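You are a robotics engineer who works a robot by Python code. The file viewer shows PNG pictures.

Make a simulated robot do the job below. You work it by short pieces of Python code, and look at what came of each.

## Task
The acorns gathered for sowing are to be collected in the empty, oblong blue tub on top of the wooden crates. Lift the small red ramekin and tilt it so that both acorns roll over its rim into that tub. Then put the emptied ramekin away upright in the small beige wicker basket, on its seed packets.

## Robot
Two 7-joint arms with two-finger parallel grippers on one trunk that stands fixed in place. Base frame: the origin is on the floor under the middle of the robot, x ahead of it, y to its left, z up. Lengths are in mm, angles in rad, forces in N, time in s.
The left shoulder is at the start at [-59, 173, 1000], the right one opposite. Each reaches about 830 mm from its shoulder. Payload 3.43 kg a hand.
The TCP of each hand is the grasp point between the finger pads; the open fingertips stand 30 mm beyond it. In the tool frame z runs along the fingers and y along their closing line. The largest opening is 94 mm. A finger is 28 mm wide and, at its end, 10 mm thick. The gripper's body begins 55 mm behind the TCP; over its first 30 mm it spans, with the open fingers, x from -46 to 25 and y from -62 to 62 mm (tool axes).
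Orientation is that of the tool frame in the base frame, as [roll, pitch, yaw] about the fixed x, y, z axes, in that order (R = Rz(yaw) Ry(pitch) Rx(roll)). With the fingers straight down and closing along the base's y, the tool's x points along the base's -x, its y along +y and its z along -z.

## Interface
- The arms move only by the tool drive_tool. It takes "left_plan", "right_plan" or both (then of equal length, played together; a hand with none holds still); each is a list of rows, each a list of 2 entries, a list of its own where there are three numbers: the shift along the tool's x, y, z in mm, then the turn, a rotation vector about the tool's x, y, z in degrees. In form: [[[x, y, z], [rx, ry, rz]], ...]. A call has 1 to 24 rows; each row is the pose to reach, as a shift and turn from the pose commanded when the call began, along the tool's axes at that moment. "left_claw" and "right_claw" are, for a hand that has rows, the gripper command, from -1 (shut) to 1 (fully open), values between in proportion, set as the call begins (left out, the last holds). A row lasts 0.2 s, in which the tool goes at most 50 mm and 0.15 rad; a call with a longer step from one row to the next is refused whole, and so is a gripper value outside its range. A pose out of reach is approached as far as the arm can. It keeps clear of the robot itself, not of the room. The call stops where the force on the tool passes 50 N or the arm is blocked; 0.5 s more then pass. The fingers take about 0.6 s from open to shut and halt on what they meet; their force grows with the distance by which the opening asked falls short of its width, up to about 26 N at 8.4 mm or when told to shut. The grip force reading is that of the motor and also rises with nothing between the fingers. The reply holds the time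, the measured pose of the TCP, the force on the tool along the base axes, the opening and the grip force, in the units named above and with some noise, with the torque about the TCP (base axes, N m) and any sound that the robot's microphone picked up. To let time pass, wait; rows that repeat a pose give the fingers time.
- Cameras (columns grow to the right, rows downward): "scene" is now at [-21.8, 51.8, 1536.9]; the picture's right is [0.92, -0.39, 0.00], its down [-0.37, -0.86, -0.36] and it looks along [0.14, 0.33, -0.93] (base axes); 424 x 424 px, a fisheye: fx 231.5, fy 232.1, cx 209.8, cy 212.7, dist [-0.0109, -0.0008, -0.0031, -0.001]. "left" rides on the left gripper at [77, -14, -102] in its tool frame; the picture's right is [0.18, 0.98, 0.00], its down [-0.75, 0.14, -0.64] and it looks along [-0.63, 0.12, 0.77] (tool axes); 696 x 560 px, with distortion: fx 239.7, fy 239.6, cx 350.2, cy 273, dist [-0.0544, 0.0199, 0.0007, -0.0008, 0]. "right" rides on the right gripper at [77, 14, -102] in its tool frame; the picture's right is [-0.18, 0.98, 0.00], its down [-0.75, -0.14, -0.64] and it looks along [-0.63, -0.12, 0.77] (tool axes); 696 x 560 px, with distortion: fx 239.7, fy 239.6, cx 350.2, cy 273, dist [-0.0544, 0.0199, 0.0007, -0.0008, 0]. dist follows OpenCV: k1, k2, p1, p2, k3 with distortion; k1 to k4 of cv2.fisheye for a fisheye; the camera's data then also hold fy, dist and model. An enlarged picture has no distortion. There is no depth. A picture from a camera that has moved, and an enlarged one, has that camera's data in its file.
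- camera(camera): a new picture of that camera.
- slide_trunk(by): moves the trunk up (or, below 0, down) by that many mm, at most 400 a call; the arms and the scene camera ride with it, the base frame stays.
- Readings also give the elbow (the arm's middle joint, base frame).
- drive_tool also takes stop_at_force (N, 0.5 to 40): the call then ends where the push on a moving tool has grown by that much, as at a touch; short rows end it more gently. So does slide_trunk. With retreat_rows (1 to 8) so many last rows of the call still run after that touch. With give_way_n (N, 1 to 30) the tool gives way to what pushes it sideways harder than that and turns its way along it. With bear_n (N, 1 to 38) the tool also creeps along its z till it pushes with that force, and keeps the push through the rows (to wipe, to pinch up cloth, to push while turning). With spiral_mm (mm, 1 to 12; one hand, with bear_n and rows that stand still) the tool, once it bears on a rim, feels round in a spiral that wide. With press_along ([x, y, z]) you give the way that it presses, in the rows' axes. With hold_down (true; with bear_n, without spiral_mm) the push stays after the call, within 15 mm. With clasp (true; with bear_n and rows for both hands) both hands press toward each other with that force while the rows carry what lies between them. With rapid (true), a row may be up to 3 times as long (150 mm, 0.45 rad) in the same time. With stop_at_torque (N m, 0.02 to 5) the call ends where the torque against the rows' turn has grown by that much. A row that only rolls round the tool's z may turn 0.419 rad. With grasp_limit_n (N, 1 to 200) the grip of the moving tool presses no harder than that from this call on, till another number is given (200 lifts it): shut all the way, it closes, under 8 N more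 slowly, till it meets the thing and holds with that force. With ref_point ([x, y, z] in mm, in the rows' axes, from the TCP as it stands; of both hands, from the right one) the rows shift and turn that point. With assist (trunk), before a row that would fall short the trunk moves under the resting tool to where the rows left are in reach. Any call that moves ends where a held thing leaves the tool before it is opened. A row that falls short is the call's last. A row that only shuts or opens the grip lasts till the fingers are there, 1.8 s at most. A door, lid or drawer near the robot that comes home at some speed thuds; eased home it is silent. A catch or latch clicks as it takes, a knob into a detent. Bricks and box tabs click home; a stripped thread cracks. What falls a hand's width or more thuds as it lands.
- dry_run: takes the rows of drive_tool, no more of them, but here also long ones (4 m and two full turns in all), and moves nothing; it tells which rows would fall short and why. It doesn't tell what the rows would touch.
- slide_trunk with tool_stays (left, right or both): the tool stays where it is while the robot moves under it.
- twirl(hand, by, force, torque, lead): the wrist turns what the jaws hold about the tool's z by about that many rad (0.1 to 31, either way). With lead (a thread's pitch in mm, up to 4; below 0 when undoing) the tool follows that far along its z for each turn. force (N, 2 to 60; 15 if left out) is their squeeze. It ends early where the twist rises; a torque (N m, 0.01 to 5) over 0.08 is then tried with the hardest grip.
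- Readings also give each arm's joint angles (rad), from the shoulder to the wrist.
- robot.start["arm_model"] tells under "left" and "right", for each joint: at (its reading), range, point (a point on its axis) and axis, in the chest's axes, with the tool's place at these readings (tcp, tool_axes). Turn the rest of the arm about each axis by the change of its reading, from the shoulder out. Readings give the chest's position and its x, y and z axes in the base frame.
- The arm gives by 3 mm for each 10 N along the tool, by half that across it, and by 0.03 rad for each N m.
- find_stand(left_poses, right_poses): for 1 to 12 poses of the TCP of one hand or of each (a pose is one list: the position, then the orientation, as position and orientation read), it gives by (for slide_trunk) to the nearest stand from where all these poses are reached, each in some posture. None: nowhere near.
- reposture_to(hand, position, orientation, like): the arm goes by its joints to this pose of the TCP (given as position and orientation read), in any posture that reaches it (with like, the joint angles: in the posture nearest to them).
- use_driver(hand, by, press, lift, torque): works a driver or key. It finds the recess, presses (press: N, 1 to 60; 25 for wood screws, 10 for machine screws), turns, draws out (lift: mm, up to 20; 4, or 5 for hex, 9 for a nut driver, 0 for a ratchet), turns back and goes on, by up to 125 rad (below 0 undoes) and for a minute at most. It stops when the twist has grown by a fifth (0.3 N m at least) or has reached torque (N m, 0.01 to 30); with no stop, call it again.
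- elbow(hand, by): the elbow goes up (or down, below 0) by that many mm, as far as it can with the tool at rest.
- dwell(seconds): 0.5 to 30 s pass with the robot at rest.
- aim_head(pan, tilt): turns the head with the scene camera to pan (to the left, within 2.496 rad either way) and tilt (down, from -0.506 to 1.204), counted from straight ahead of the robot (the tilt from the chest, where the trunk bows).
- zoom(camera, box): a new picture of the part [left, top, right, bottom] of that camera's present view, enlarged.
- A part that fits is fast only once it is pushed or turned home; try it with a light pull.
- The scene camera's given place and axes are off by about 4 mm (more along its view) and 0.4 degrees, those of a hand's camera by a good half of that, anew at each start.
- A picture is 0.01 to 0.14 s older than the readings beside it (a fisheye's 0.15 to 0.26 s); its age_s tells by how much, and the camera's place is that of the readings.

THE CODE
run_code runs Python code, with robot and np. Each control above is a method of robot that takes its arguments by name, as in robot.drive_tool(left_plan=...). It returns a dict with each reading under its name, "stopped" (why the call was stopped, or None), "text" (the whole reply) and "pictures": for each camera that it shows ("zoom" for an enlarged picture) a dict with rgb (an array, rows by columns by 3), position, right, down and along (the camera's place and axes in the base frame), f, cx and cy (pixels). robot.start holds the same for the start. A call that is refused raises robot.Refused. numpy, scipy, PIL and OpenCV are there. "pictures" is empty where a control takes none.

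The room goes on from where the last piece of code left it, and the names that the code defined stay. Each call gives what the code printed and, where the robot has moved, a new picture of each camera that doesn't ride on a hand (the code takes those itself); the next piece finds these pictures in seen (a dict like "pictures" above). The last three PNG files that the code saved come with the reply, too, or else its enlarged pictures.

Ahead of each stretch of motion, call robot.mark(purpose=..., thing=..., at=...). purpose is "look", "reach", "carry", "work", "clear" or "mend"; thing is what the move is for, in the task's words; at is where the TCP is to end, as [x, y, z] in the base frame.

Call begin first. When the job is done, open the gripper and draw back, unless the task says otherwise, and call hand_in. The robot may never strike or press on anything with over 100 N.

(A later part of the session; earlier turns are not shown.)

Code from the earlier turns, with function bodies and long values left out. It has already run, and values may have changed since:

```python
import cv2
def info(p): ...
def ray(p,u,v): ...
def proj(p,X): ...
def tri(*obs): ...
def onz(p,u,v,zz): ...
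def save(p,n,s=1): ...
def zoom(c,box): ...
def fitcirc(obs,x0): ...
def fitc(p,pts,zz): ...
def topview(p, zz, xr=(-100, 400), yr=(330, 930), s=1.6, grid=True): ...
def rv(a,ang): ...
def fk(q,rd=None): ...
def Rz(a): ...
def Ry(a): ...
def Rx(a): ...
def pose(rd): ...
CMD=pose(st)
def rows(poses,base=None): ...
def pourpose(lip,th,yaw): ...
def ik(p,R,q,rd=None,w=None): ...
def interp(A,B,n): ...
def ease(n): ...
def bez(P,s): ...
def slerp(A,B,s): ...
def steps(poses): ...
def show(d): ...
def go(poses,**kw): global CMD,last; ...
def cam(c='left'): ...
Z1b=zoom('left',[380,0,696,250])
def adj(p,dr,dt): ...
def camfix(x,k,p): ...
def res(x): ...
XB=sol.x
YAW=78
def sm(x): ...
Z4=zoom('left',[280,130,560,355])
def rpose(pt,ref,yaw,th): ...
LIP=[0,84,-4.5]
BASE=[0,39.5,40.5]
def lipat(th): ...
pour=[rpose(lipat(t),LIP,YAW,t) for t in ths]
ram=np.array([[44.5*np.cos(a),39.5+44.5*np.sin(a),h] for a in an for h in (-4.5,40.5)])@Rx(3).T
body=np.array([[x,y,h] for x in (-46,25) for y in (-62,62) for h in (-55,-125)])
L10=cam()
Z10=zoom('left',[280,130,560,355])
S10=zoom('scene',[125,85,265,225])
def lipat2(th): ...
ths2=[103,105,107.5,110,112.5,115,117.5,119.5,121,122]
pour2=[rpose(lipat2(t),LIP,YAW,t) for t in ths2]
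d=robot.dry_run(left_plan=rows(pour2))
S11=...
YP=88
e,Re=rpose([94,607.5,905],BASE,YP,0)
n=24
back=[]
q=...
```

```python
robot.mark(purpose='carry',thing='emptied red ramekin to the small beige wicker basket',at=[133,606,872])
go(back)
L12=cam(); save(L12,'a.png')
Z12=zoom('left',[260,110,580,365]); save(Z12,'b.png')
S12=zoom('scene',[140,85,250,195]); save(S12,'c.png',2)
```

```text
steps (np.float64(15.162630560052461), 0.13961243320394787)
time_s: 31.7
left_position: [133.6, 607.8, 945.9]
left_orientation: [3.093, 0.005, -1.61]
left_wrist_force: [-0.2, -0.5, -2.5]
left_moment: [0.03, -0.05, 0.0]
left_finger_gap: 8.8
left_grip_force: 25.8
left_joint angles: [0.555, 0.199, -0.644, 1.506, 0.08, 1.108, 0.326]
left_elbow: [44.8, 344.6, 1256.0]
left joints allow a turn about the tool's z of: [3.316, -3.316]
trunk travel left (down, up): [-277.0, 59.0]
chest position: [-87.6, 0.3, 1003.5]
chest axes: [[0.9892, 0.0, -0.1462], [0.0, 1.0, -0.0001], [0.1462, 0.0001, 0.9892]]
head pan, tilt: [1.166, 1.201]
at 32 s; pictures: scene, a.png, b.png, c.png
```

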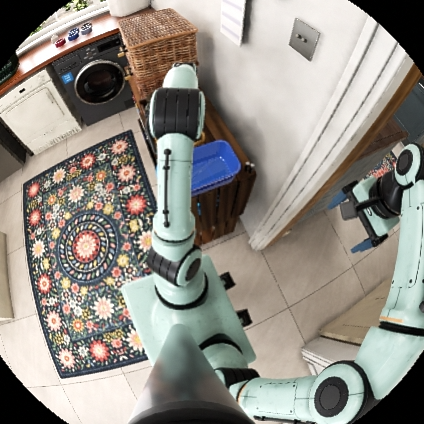

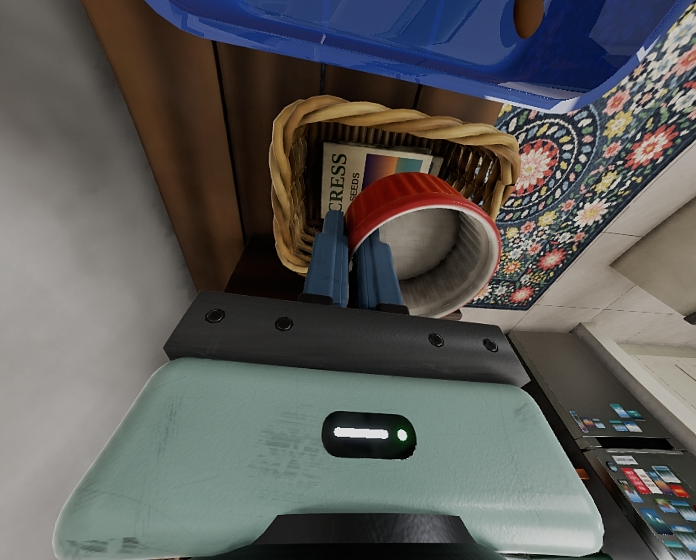

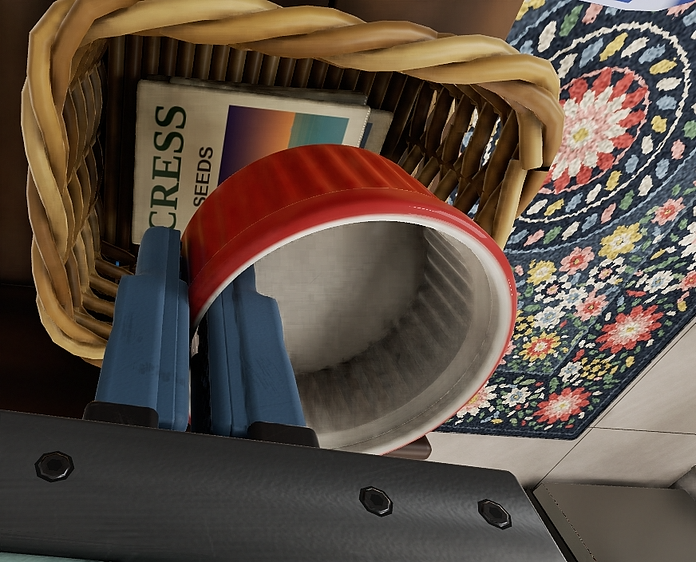

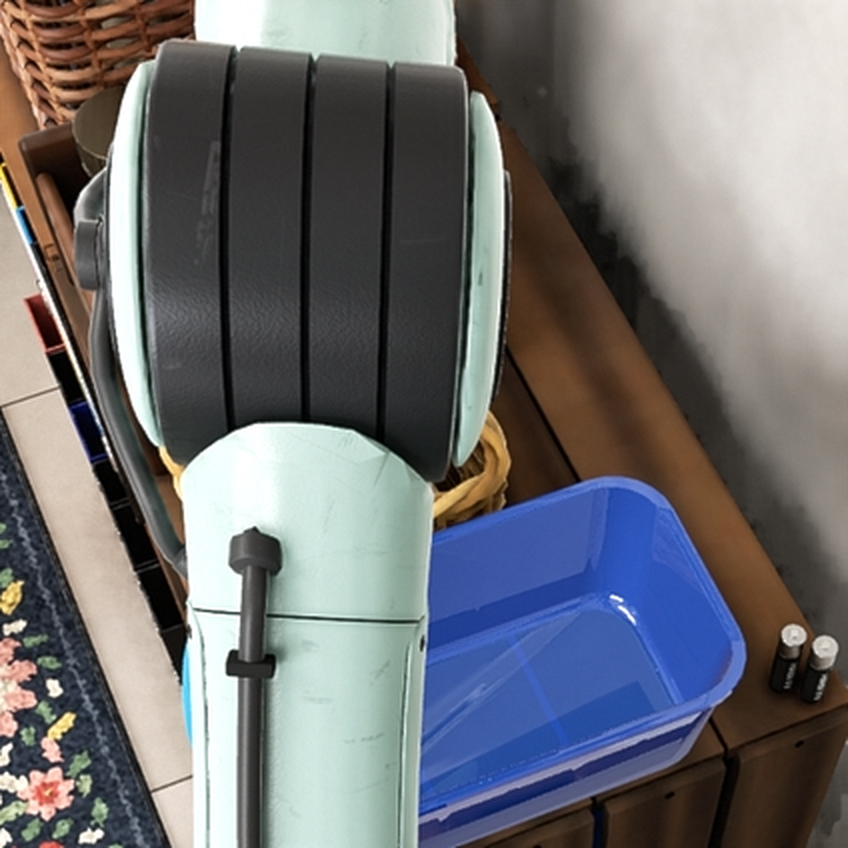

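```python
Z12f=camfix(XB,'C',Z12)
print('packet near corner',tri((Z12f,138,81),(camfix(XB,'B',Z1b),187,140)),tri((Z12,138,81),(Z1b,187,140)))
print('packet far corner',tri((Z12f,132,243),(camfix(XB,'B',Z1b),302,300),(camfix(XB,'C',Z4),490,130)),tri((Z12,132,243),(Z1b,302,300),(Z4,490,130)))
w12=[(192,325),(225,280),(280,237),(360,213),(430,219),(485,250),(511,305),(500,360),(460,410),(400,447)]
for zz in (948,950,952): print(zz,fitc(Z12f,w12,zz),fitc(Z12,w12,zz))
cc=fitc(Z12f,w12,950)[0]
for nm,zz in (('a.png',882),('b.png',830)):
    im=topview(Z12f,zz,xr=(-10,210),yr=(510,700),s=3.5)
    cv2.circle(im,(int((cc[0]+10)*3.5),int((700-cc[1])*3.5)),int(44.5*3.5),(255,0,255),2); save(im,nm)
```

```text
packet near corner (array([152.577, 575.702, 828.359]), [0.8, 0.8]) (array([155.119, 575.326, 827.352]), [0.6, 0.6])
packet far corner (array([149.93 , 642.569, 833.47 ]), [0.8, 1.5, 1.2]) (array([152.213, 642.905, 829.846]), [1.2, 0.5, 1.6])
948 (array([ 91.343, 611.166,  44.204]), np.float64(0.6289893433037577)) (array([ 93.864, 610.922,  43.229]), np.float64(0.5233698355388938))
950 (array([ 92.531, 609.482,  43.314]), np.float64(0.6163205200593467)) (array([ 95.024, 609.258,  42.351]), np.float64(0.5127430366262118))
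952 (array([ 93.718, 607.797,  42.424]), np.float64(0.6036516960639702)) (array([ 96.184, 607.595,  41.474]), np.float64(0.5021162387672078))
at 32 s; pictures: a.png, b.png
```

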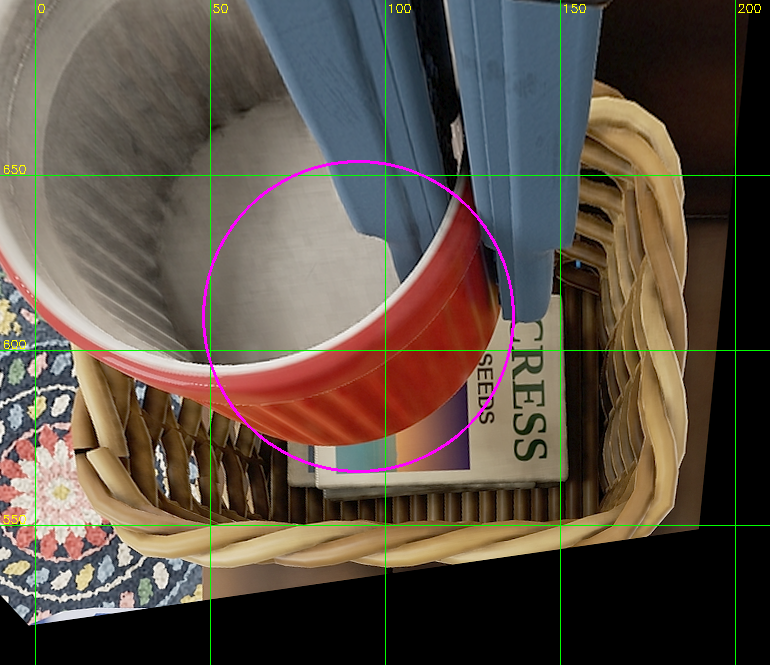

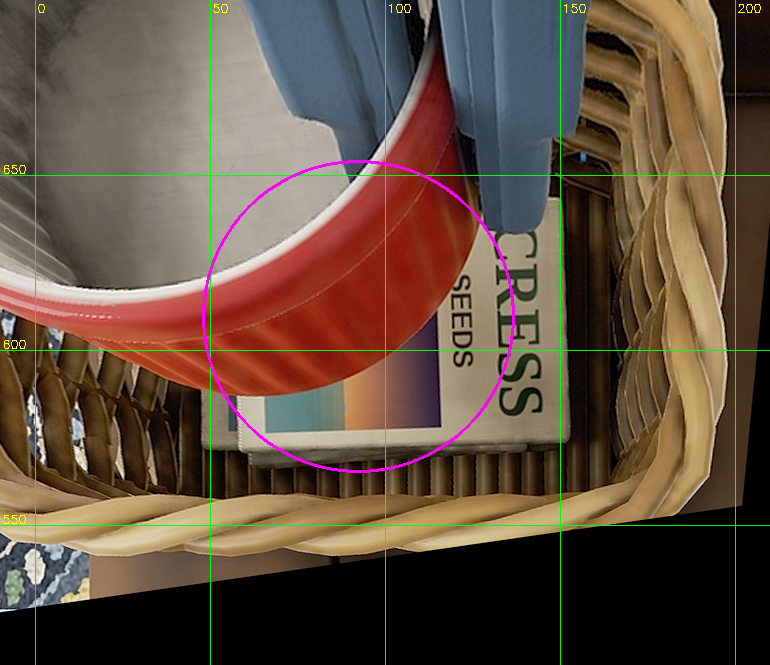

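```python
zs=[941,936,931,926,921,916,911,906,901,896,891,886,882,879,876.5,874.5,872.5,870.5,868.5,866.5,864.5,862.5]
dn=[(np.array([CMD[0][0]+(136-CMD[0][0])*min(1,(i+1)/4),CMD[0][1]+(604.7-CMD[0][1])*min(1,(i+1)/4),zz]),Re) for i,zz in enumerate(zs)]
robot.mark(purpose='carry',thing='emptied red ramekin onto the seed packets in the wicker basket',at=[136,605,870])
go(dn,stop_at_force=3.5)
L13=cam(); save(L13,'a.png')
Z13=zoom('left',[230,100,590,390]); save(Z13,'b.png')
```

```text
steps (np.float64(5.052174453144205), 0.0)
time_s: 36.4
left_position: [136.8, 605.6, 871.0]
left_orientation: [3.086, 0.005, -1.608]
left_wrist_force: [-0.3, -0.6, -0.7]
left_moment: [0.05, -0.02, -0.01]
left_finger_gap: 8.8
left_grip_force: 25.7
left_joint angles: [0.602, 0.316, -0.618, 1.597, 0.161, 0.92, 0.281]
left_elbow: [70.3, 355.9, 1233.3]
left joints allow a turn about the tool's z of: [3.491, -3.316]
trunk travel left (down, up): [-276.0, 59.0]
chest position: [-87.6, 0.2, 1003.5]
chest axes: [[0.9892, 0.0, -0.1462], [0.0, 1.0, 0.0], [0.1462, 0.0, 0.9892]]
head pan, tilt: [1.166, 1.201]
stopped in row 21 (left hand): the force on the tool changed by as much as was asked; the commanded pose now lies on the row's line, as far along as the tool got
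at 36 s; pictures: scene, a.png, b.png
```

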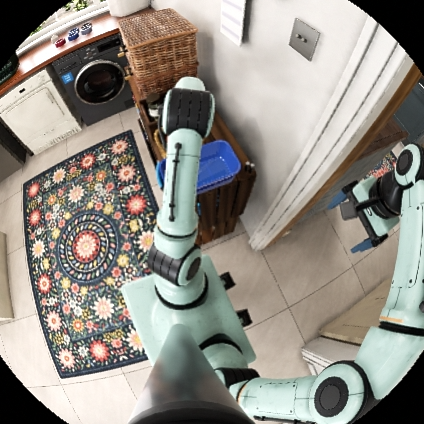

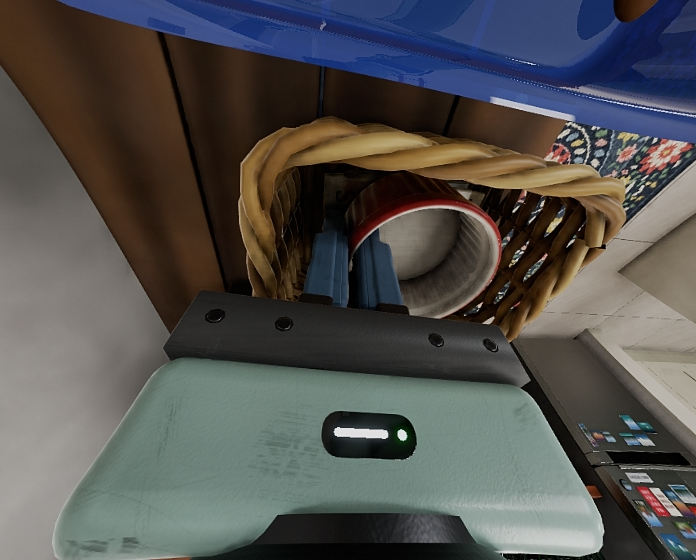

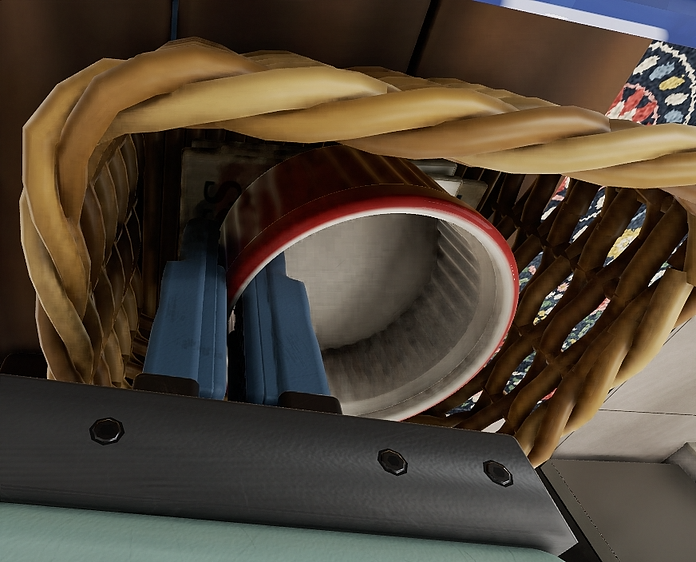

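```python
top=np.array([150,575,1030.])
robot.mark(purpose='clear',thing='small red ramekin',at=top.tolist())
go([CMD],left_claw=-0.58)
if last['left_finger_gap']>16:
    p0=CMD[0].copy()
    go([(bez([p0,p0+[2,0,80],p0+[3,0,125],top],s),CMD[1]) for s in ease(11)])
L14=cam(); save(L14,'a.png')
Z14=zoom('left',[290,80,490,240]); save(Z14,'b.png')
S14=zoom('scene',[135,85,265,215]); save(S14,'c.png',2)
```

```text
steps (np.float64(0.0), 0.0)
time_s: 36.9
left_position: [136.7, 605.6, 871.0]
left_orientation: [3.086, 0.005, -1.608]
left_wrist_force: [0.0, -0.8, -0.2]
left_mean force: [0.0, 0.19, -0.08]
left_moment: [0.02, 0.0, 0.03]
left_finger_gap: 19.7
left_grip_force: 0.1
left_joint angles: [0.6, 0.316, -0.618, 1.597, 0.161, 0.92, 0.281]
left_elbow: [70.3, 355.9, 1233.3]
left joints allow a turn about the tool's z of: [3.491, -3.316]
trunk travel left (down, up): [-276.0, 59.0]
chest position: [-87.6, 0.2, 1003.5]
chest axes: [[0.9892, 0.0, -0.1462], [0.0, 1.0, 0.0], [0.1462, 0.0, 0.9892]]
head pan, tilt: [1.166, 1.201]
steps (np.float64(23.807500813312842), 0.0)
time_s: 39.5
left_position: [148.9, 576.1, 1029.2]
left_orientation: [3.089, 0.007, -1.61]
left_wrist_force: [-0.2, 0.7, 0.6]
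left_moment: [0.0, -0.01, 0.03]
left_finger_gap: 19.7
left_grip_force: 0.0
left_joint angles: [0.431, 0.044, -0.604, 1.431, -0.077, 1.318, 0.494]
left_elbow: [13.7, 319.2, 1282.0]
left joints allow a turn about the tool's z of: [3.491, -2.443]
trunk travel left (down, up): [-276.0, 59.0]
chest position: [-87.7, 0.2, 1003.5]
chest axes: [[0.9893, 0.0, -0.1462], [0.0, 1.0, 0.0], [0.1462, 0.0, 0.9893]]
head pan, tilt: [1.166, 1.201]
at 39 s; pictures: scene, a.png, b.png, c.png
```

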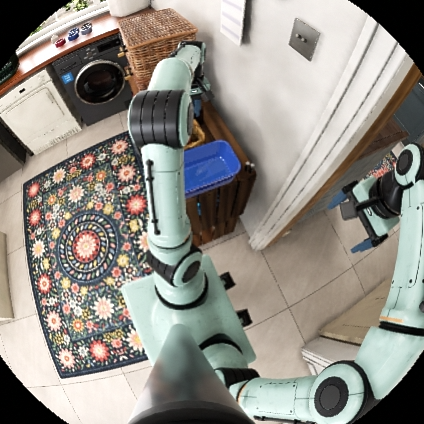

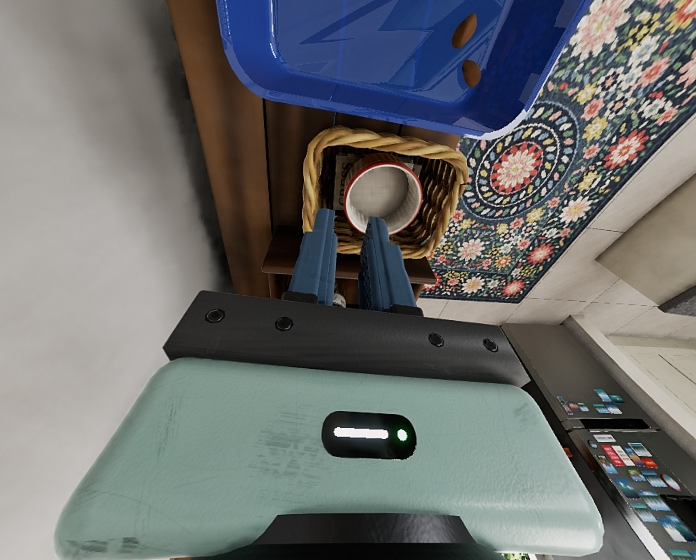

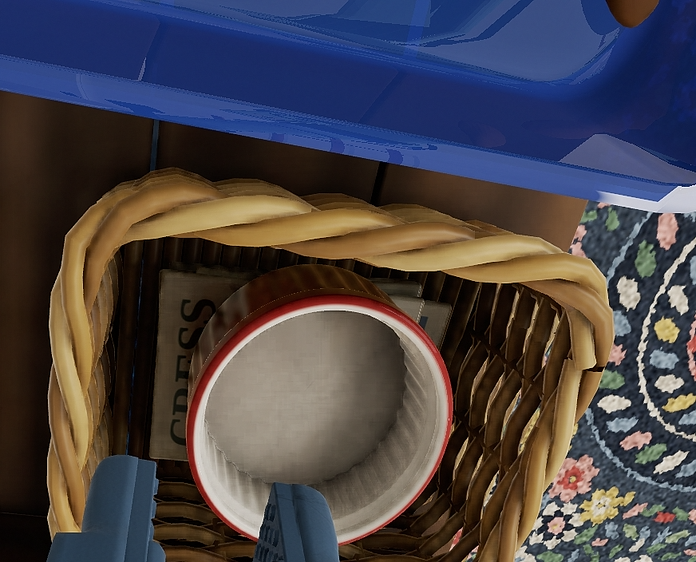

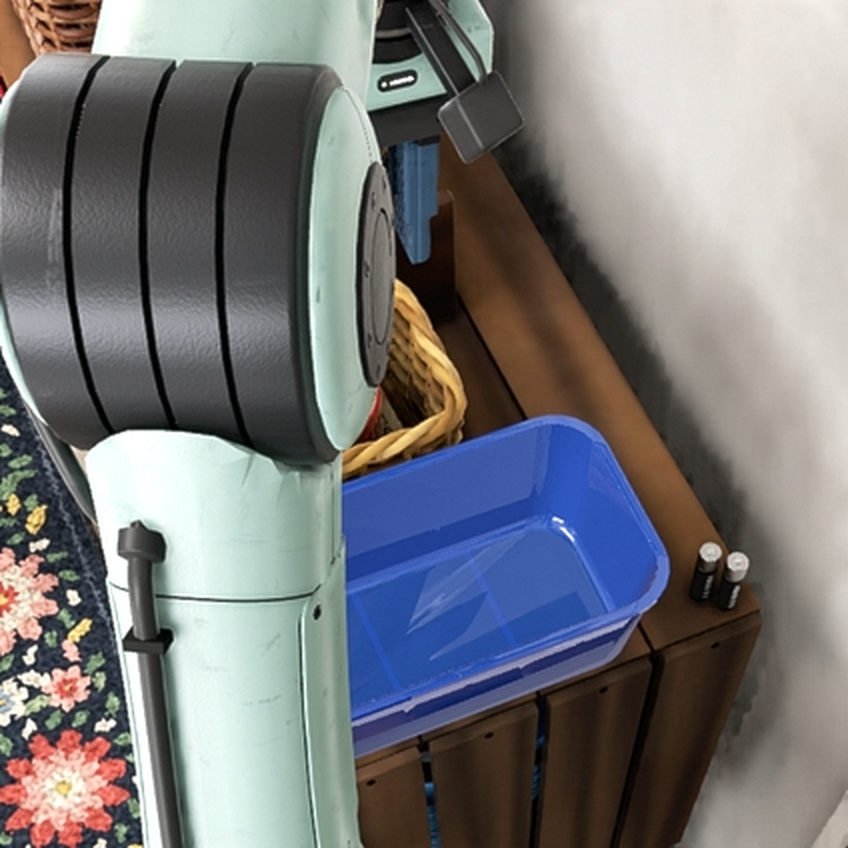

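```python
fin=np.array([155,540,1070.]); p0=CMD[0].copy()
robot.mark(purpose='clear',thing='small red ramekin',at=fin.tolist())
go([(p0+(fin-p0)*s,CMD[1]) for s in ease(4)],left_claw=1)
Z15=zoom('left',[230,0,580,280]); save(Z15,'a.png')
print('acorns',tri((camfix(XB,'C',L14),465,31),(camfix(XB,'S',S11),185,317.5)),tri((camfix(XB,'C',L14),471,73),(camfix(XB,'S',S11),164,304)))
print('rim',fitc(camfix(XB,'C',Z14),[(193,440),(210,378),(260,323),(335,303),(410,328),(447,410),(425,480),(370,530),(240,527),(205,490)],875))
```

```text
steps (np.float64(18.87458608817699), 0.0)
time_s: 40.7
left_position: [153.3, 542.4, 1071.1]
left_orientation: [3.087, 0.006, -1.605]
left_wrist_force: [-0.9, 1.0, 0.9]
left_moment: [0.02, 0.01, 0.01]
left_finger_gap: 93.8
left_grip_force: 0.2
left_joint angles: [0.351, -0.077, -0.517, 1.452, -0.194, 1.421, 0.641]
left_elbow: [-16.5, 298.4, 1294.1]
left joints allow a turn about the tool's z of: [3.665, -2.269]
trunk travel left (down, up): [-276.0, 59.0]
chest position: [-87.6, 0.2, 1003.5]
chest axes: [[0.9892, 0.0, -0.1462], [0.0, 1.0, 0.0], [0.1462, 0.0, 0.9892]]
head pan, tilt: [1.166, 1.201]
acorns (array([ 41.488, 448.942, 816.157]), [0.1, 0.1]) (array([ 22.318, 477.53 , 819.927]), [0.1, 0.1])
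rim (array([ 95.774, 607.647,  43.147]), np.float64(0.36579998577175843))
at 41 s; pictures: scene, a.png
```

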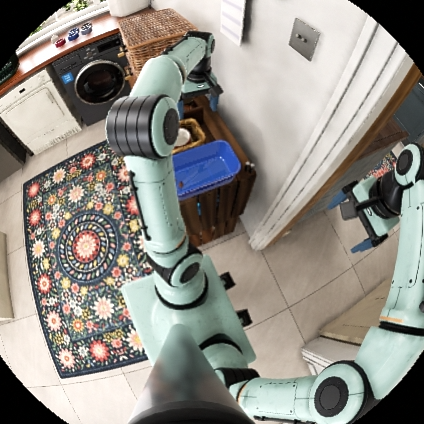

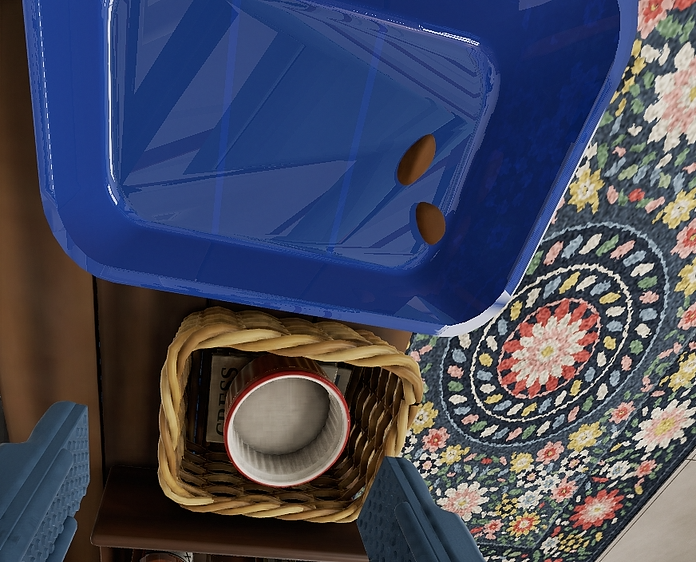

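Request:
hand_in()

```text
Handed in.
```

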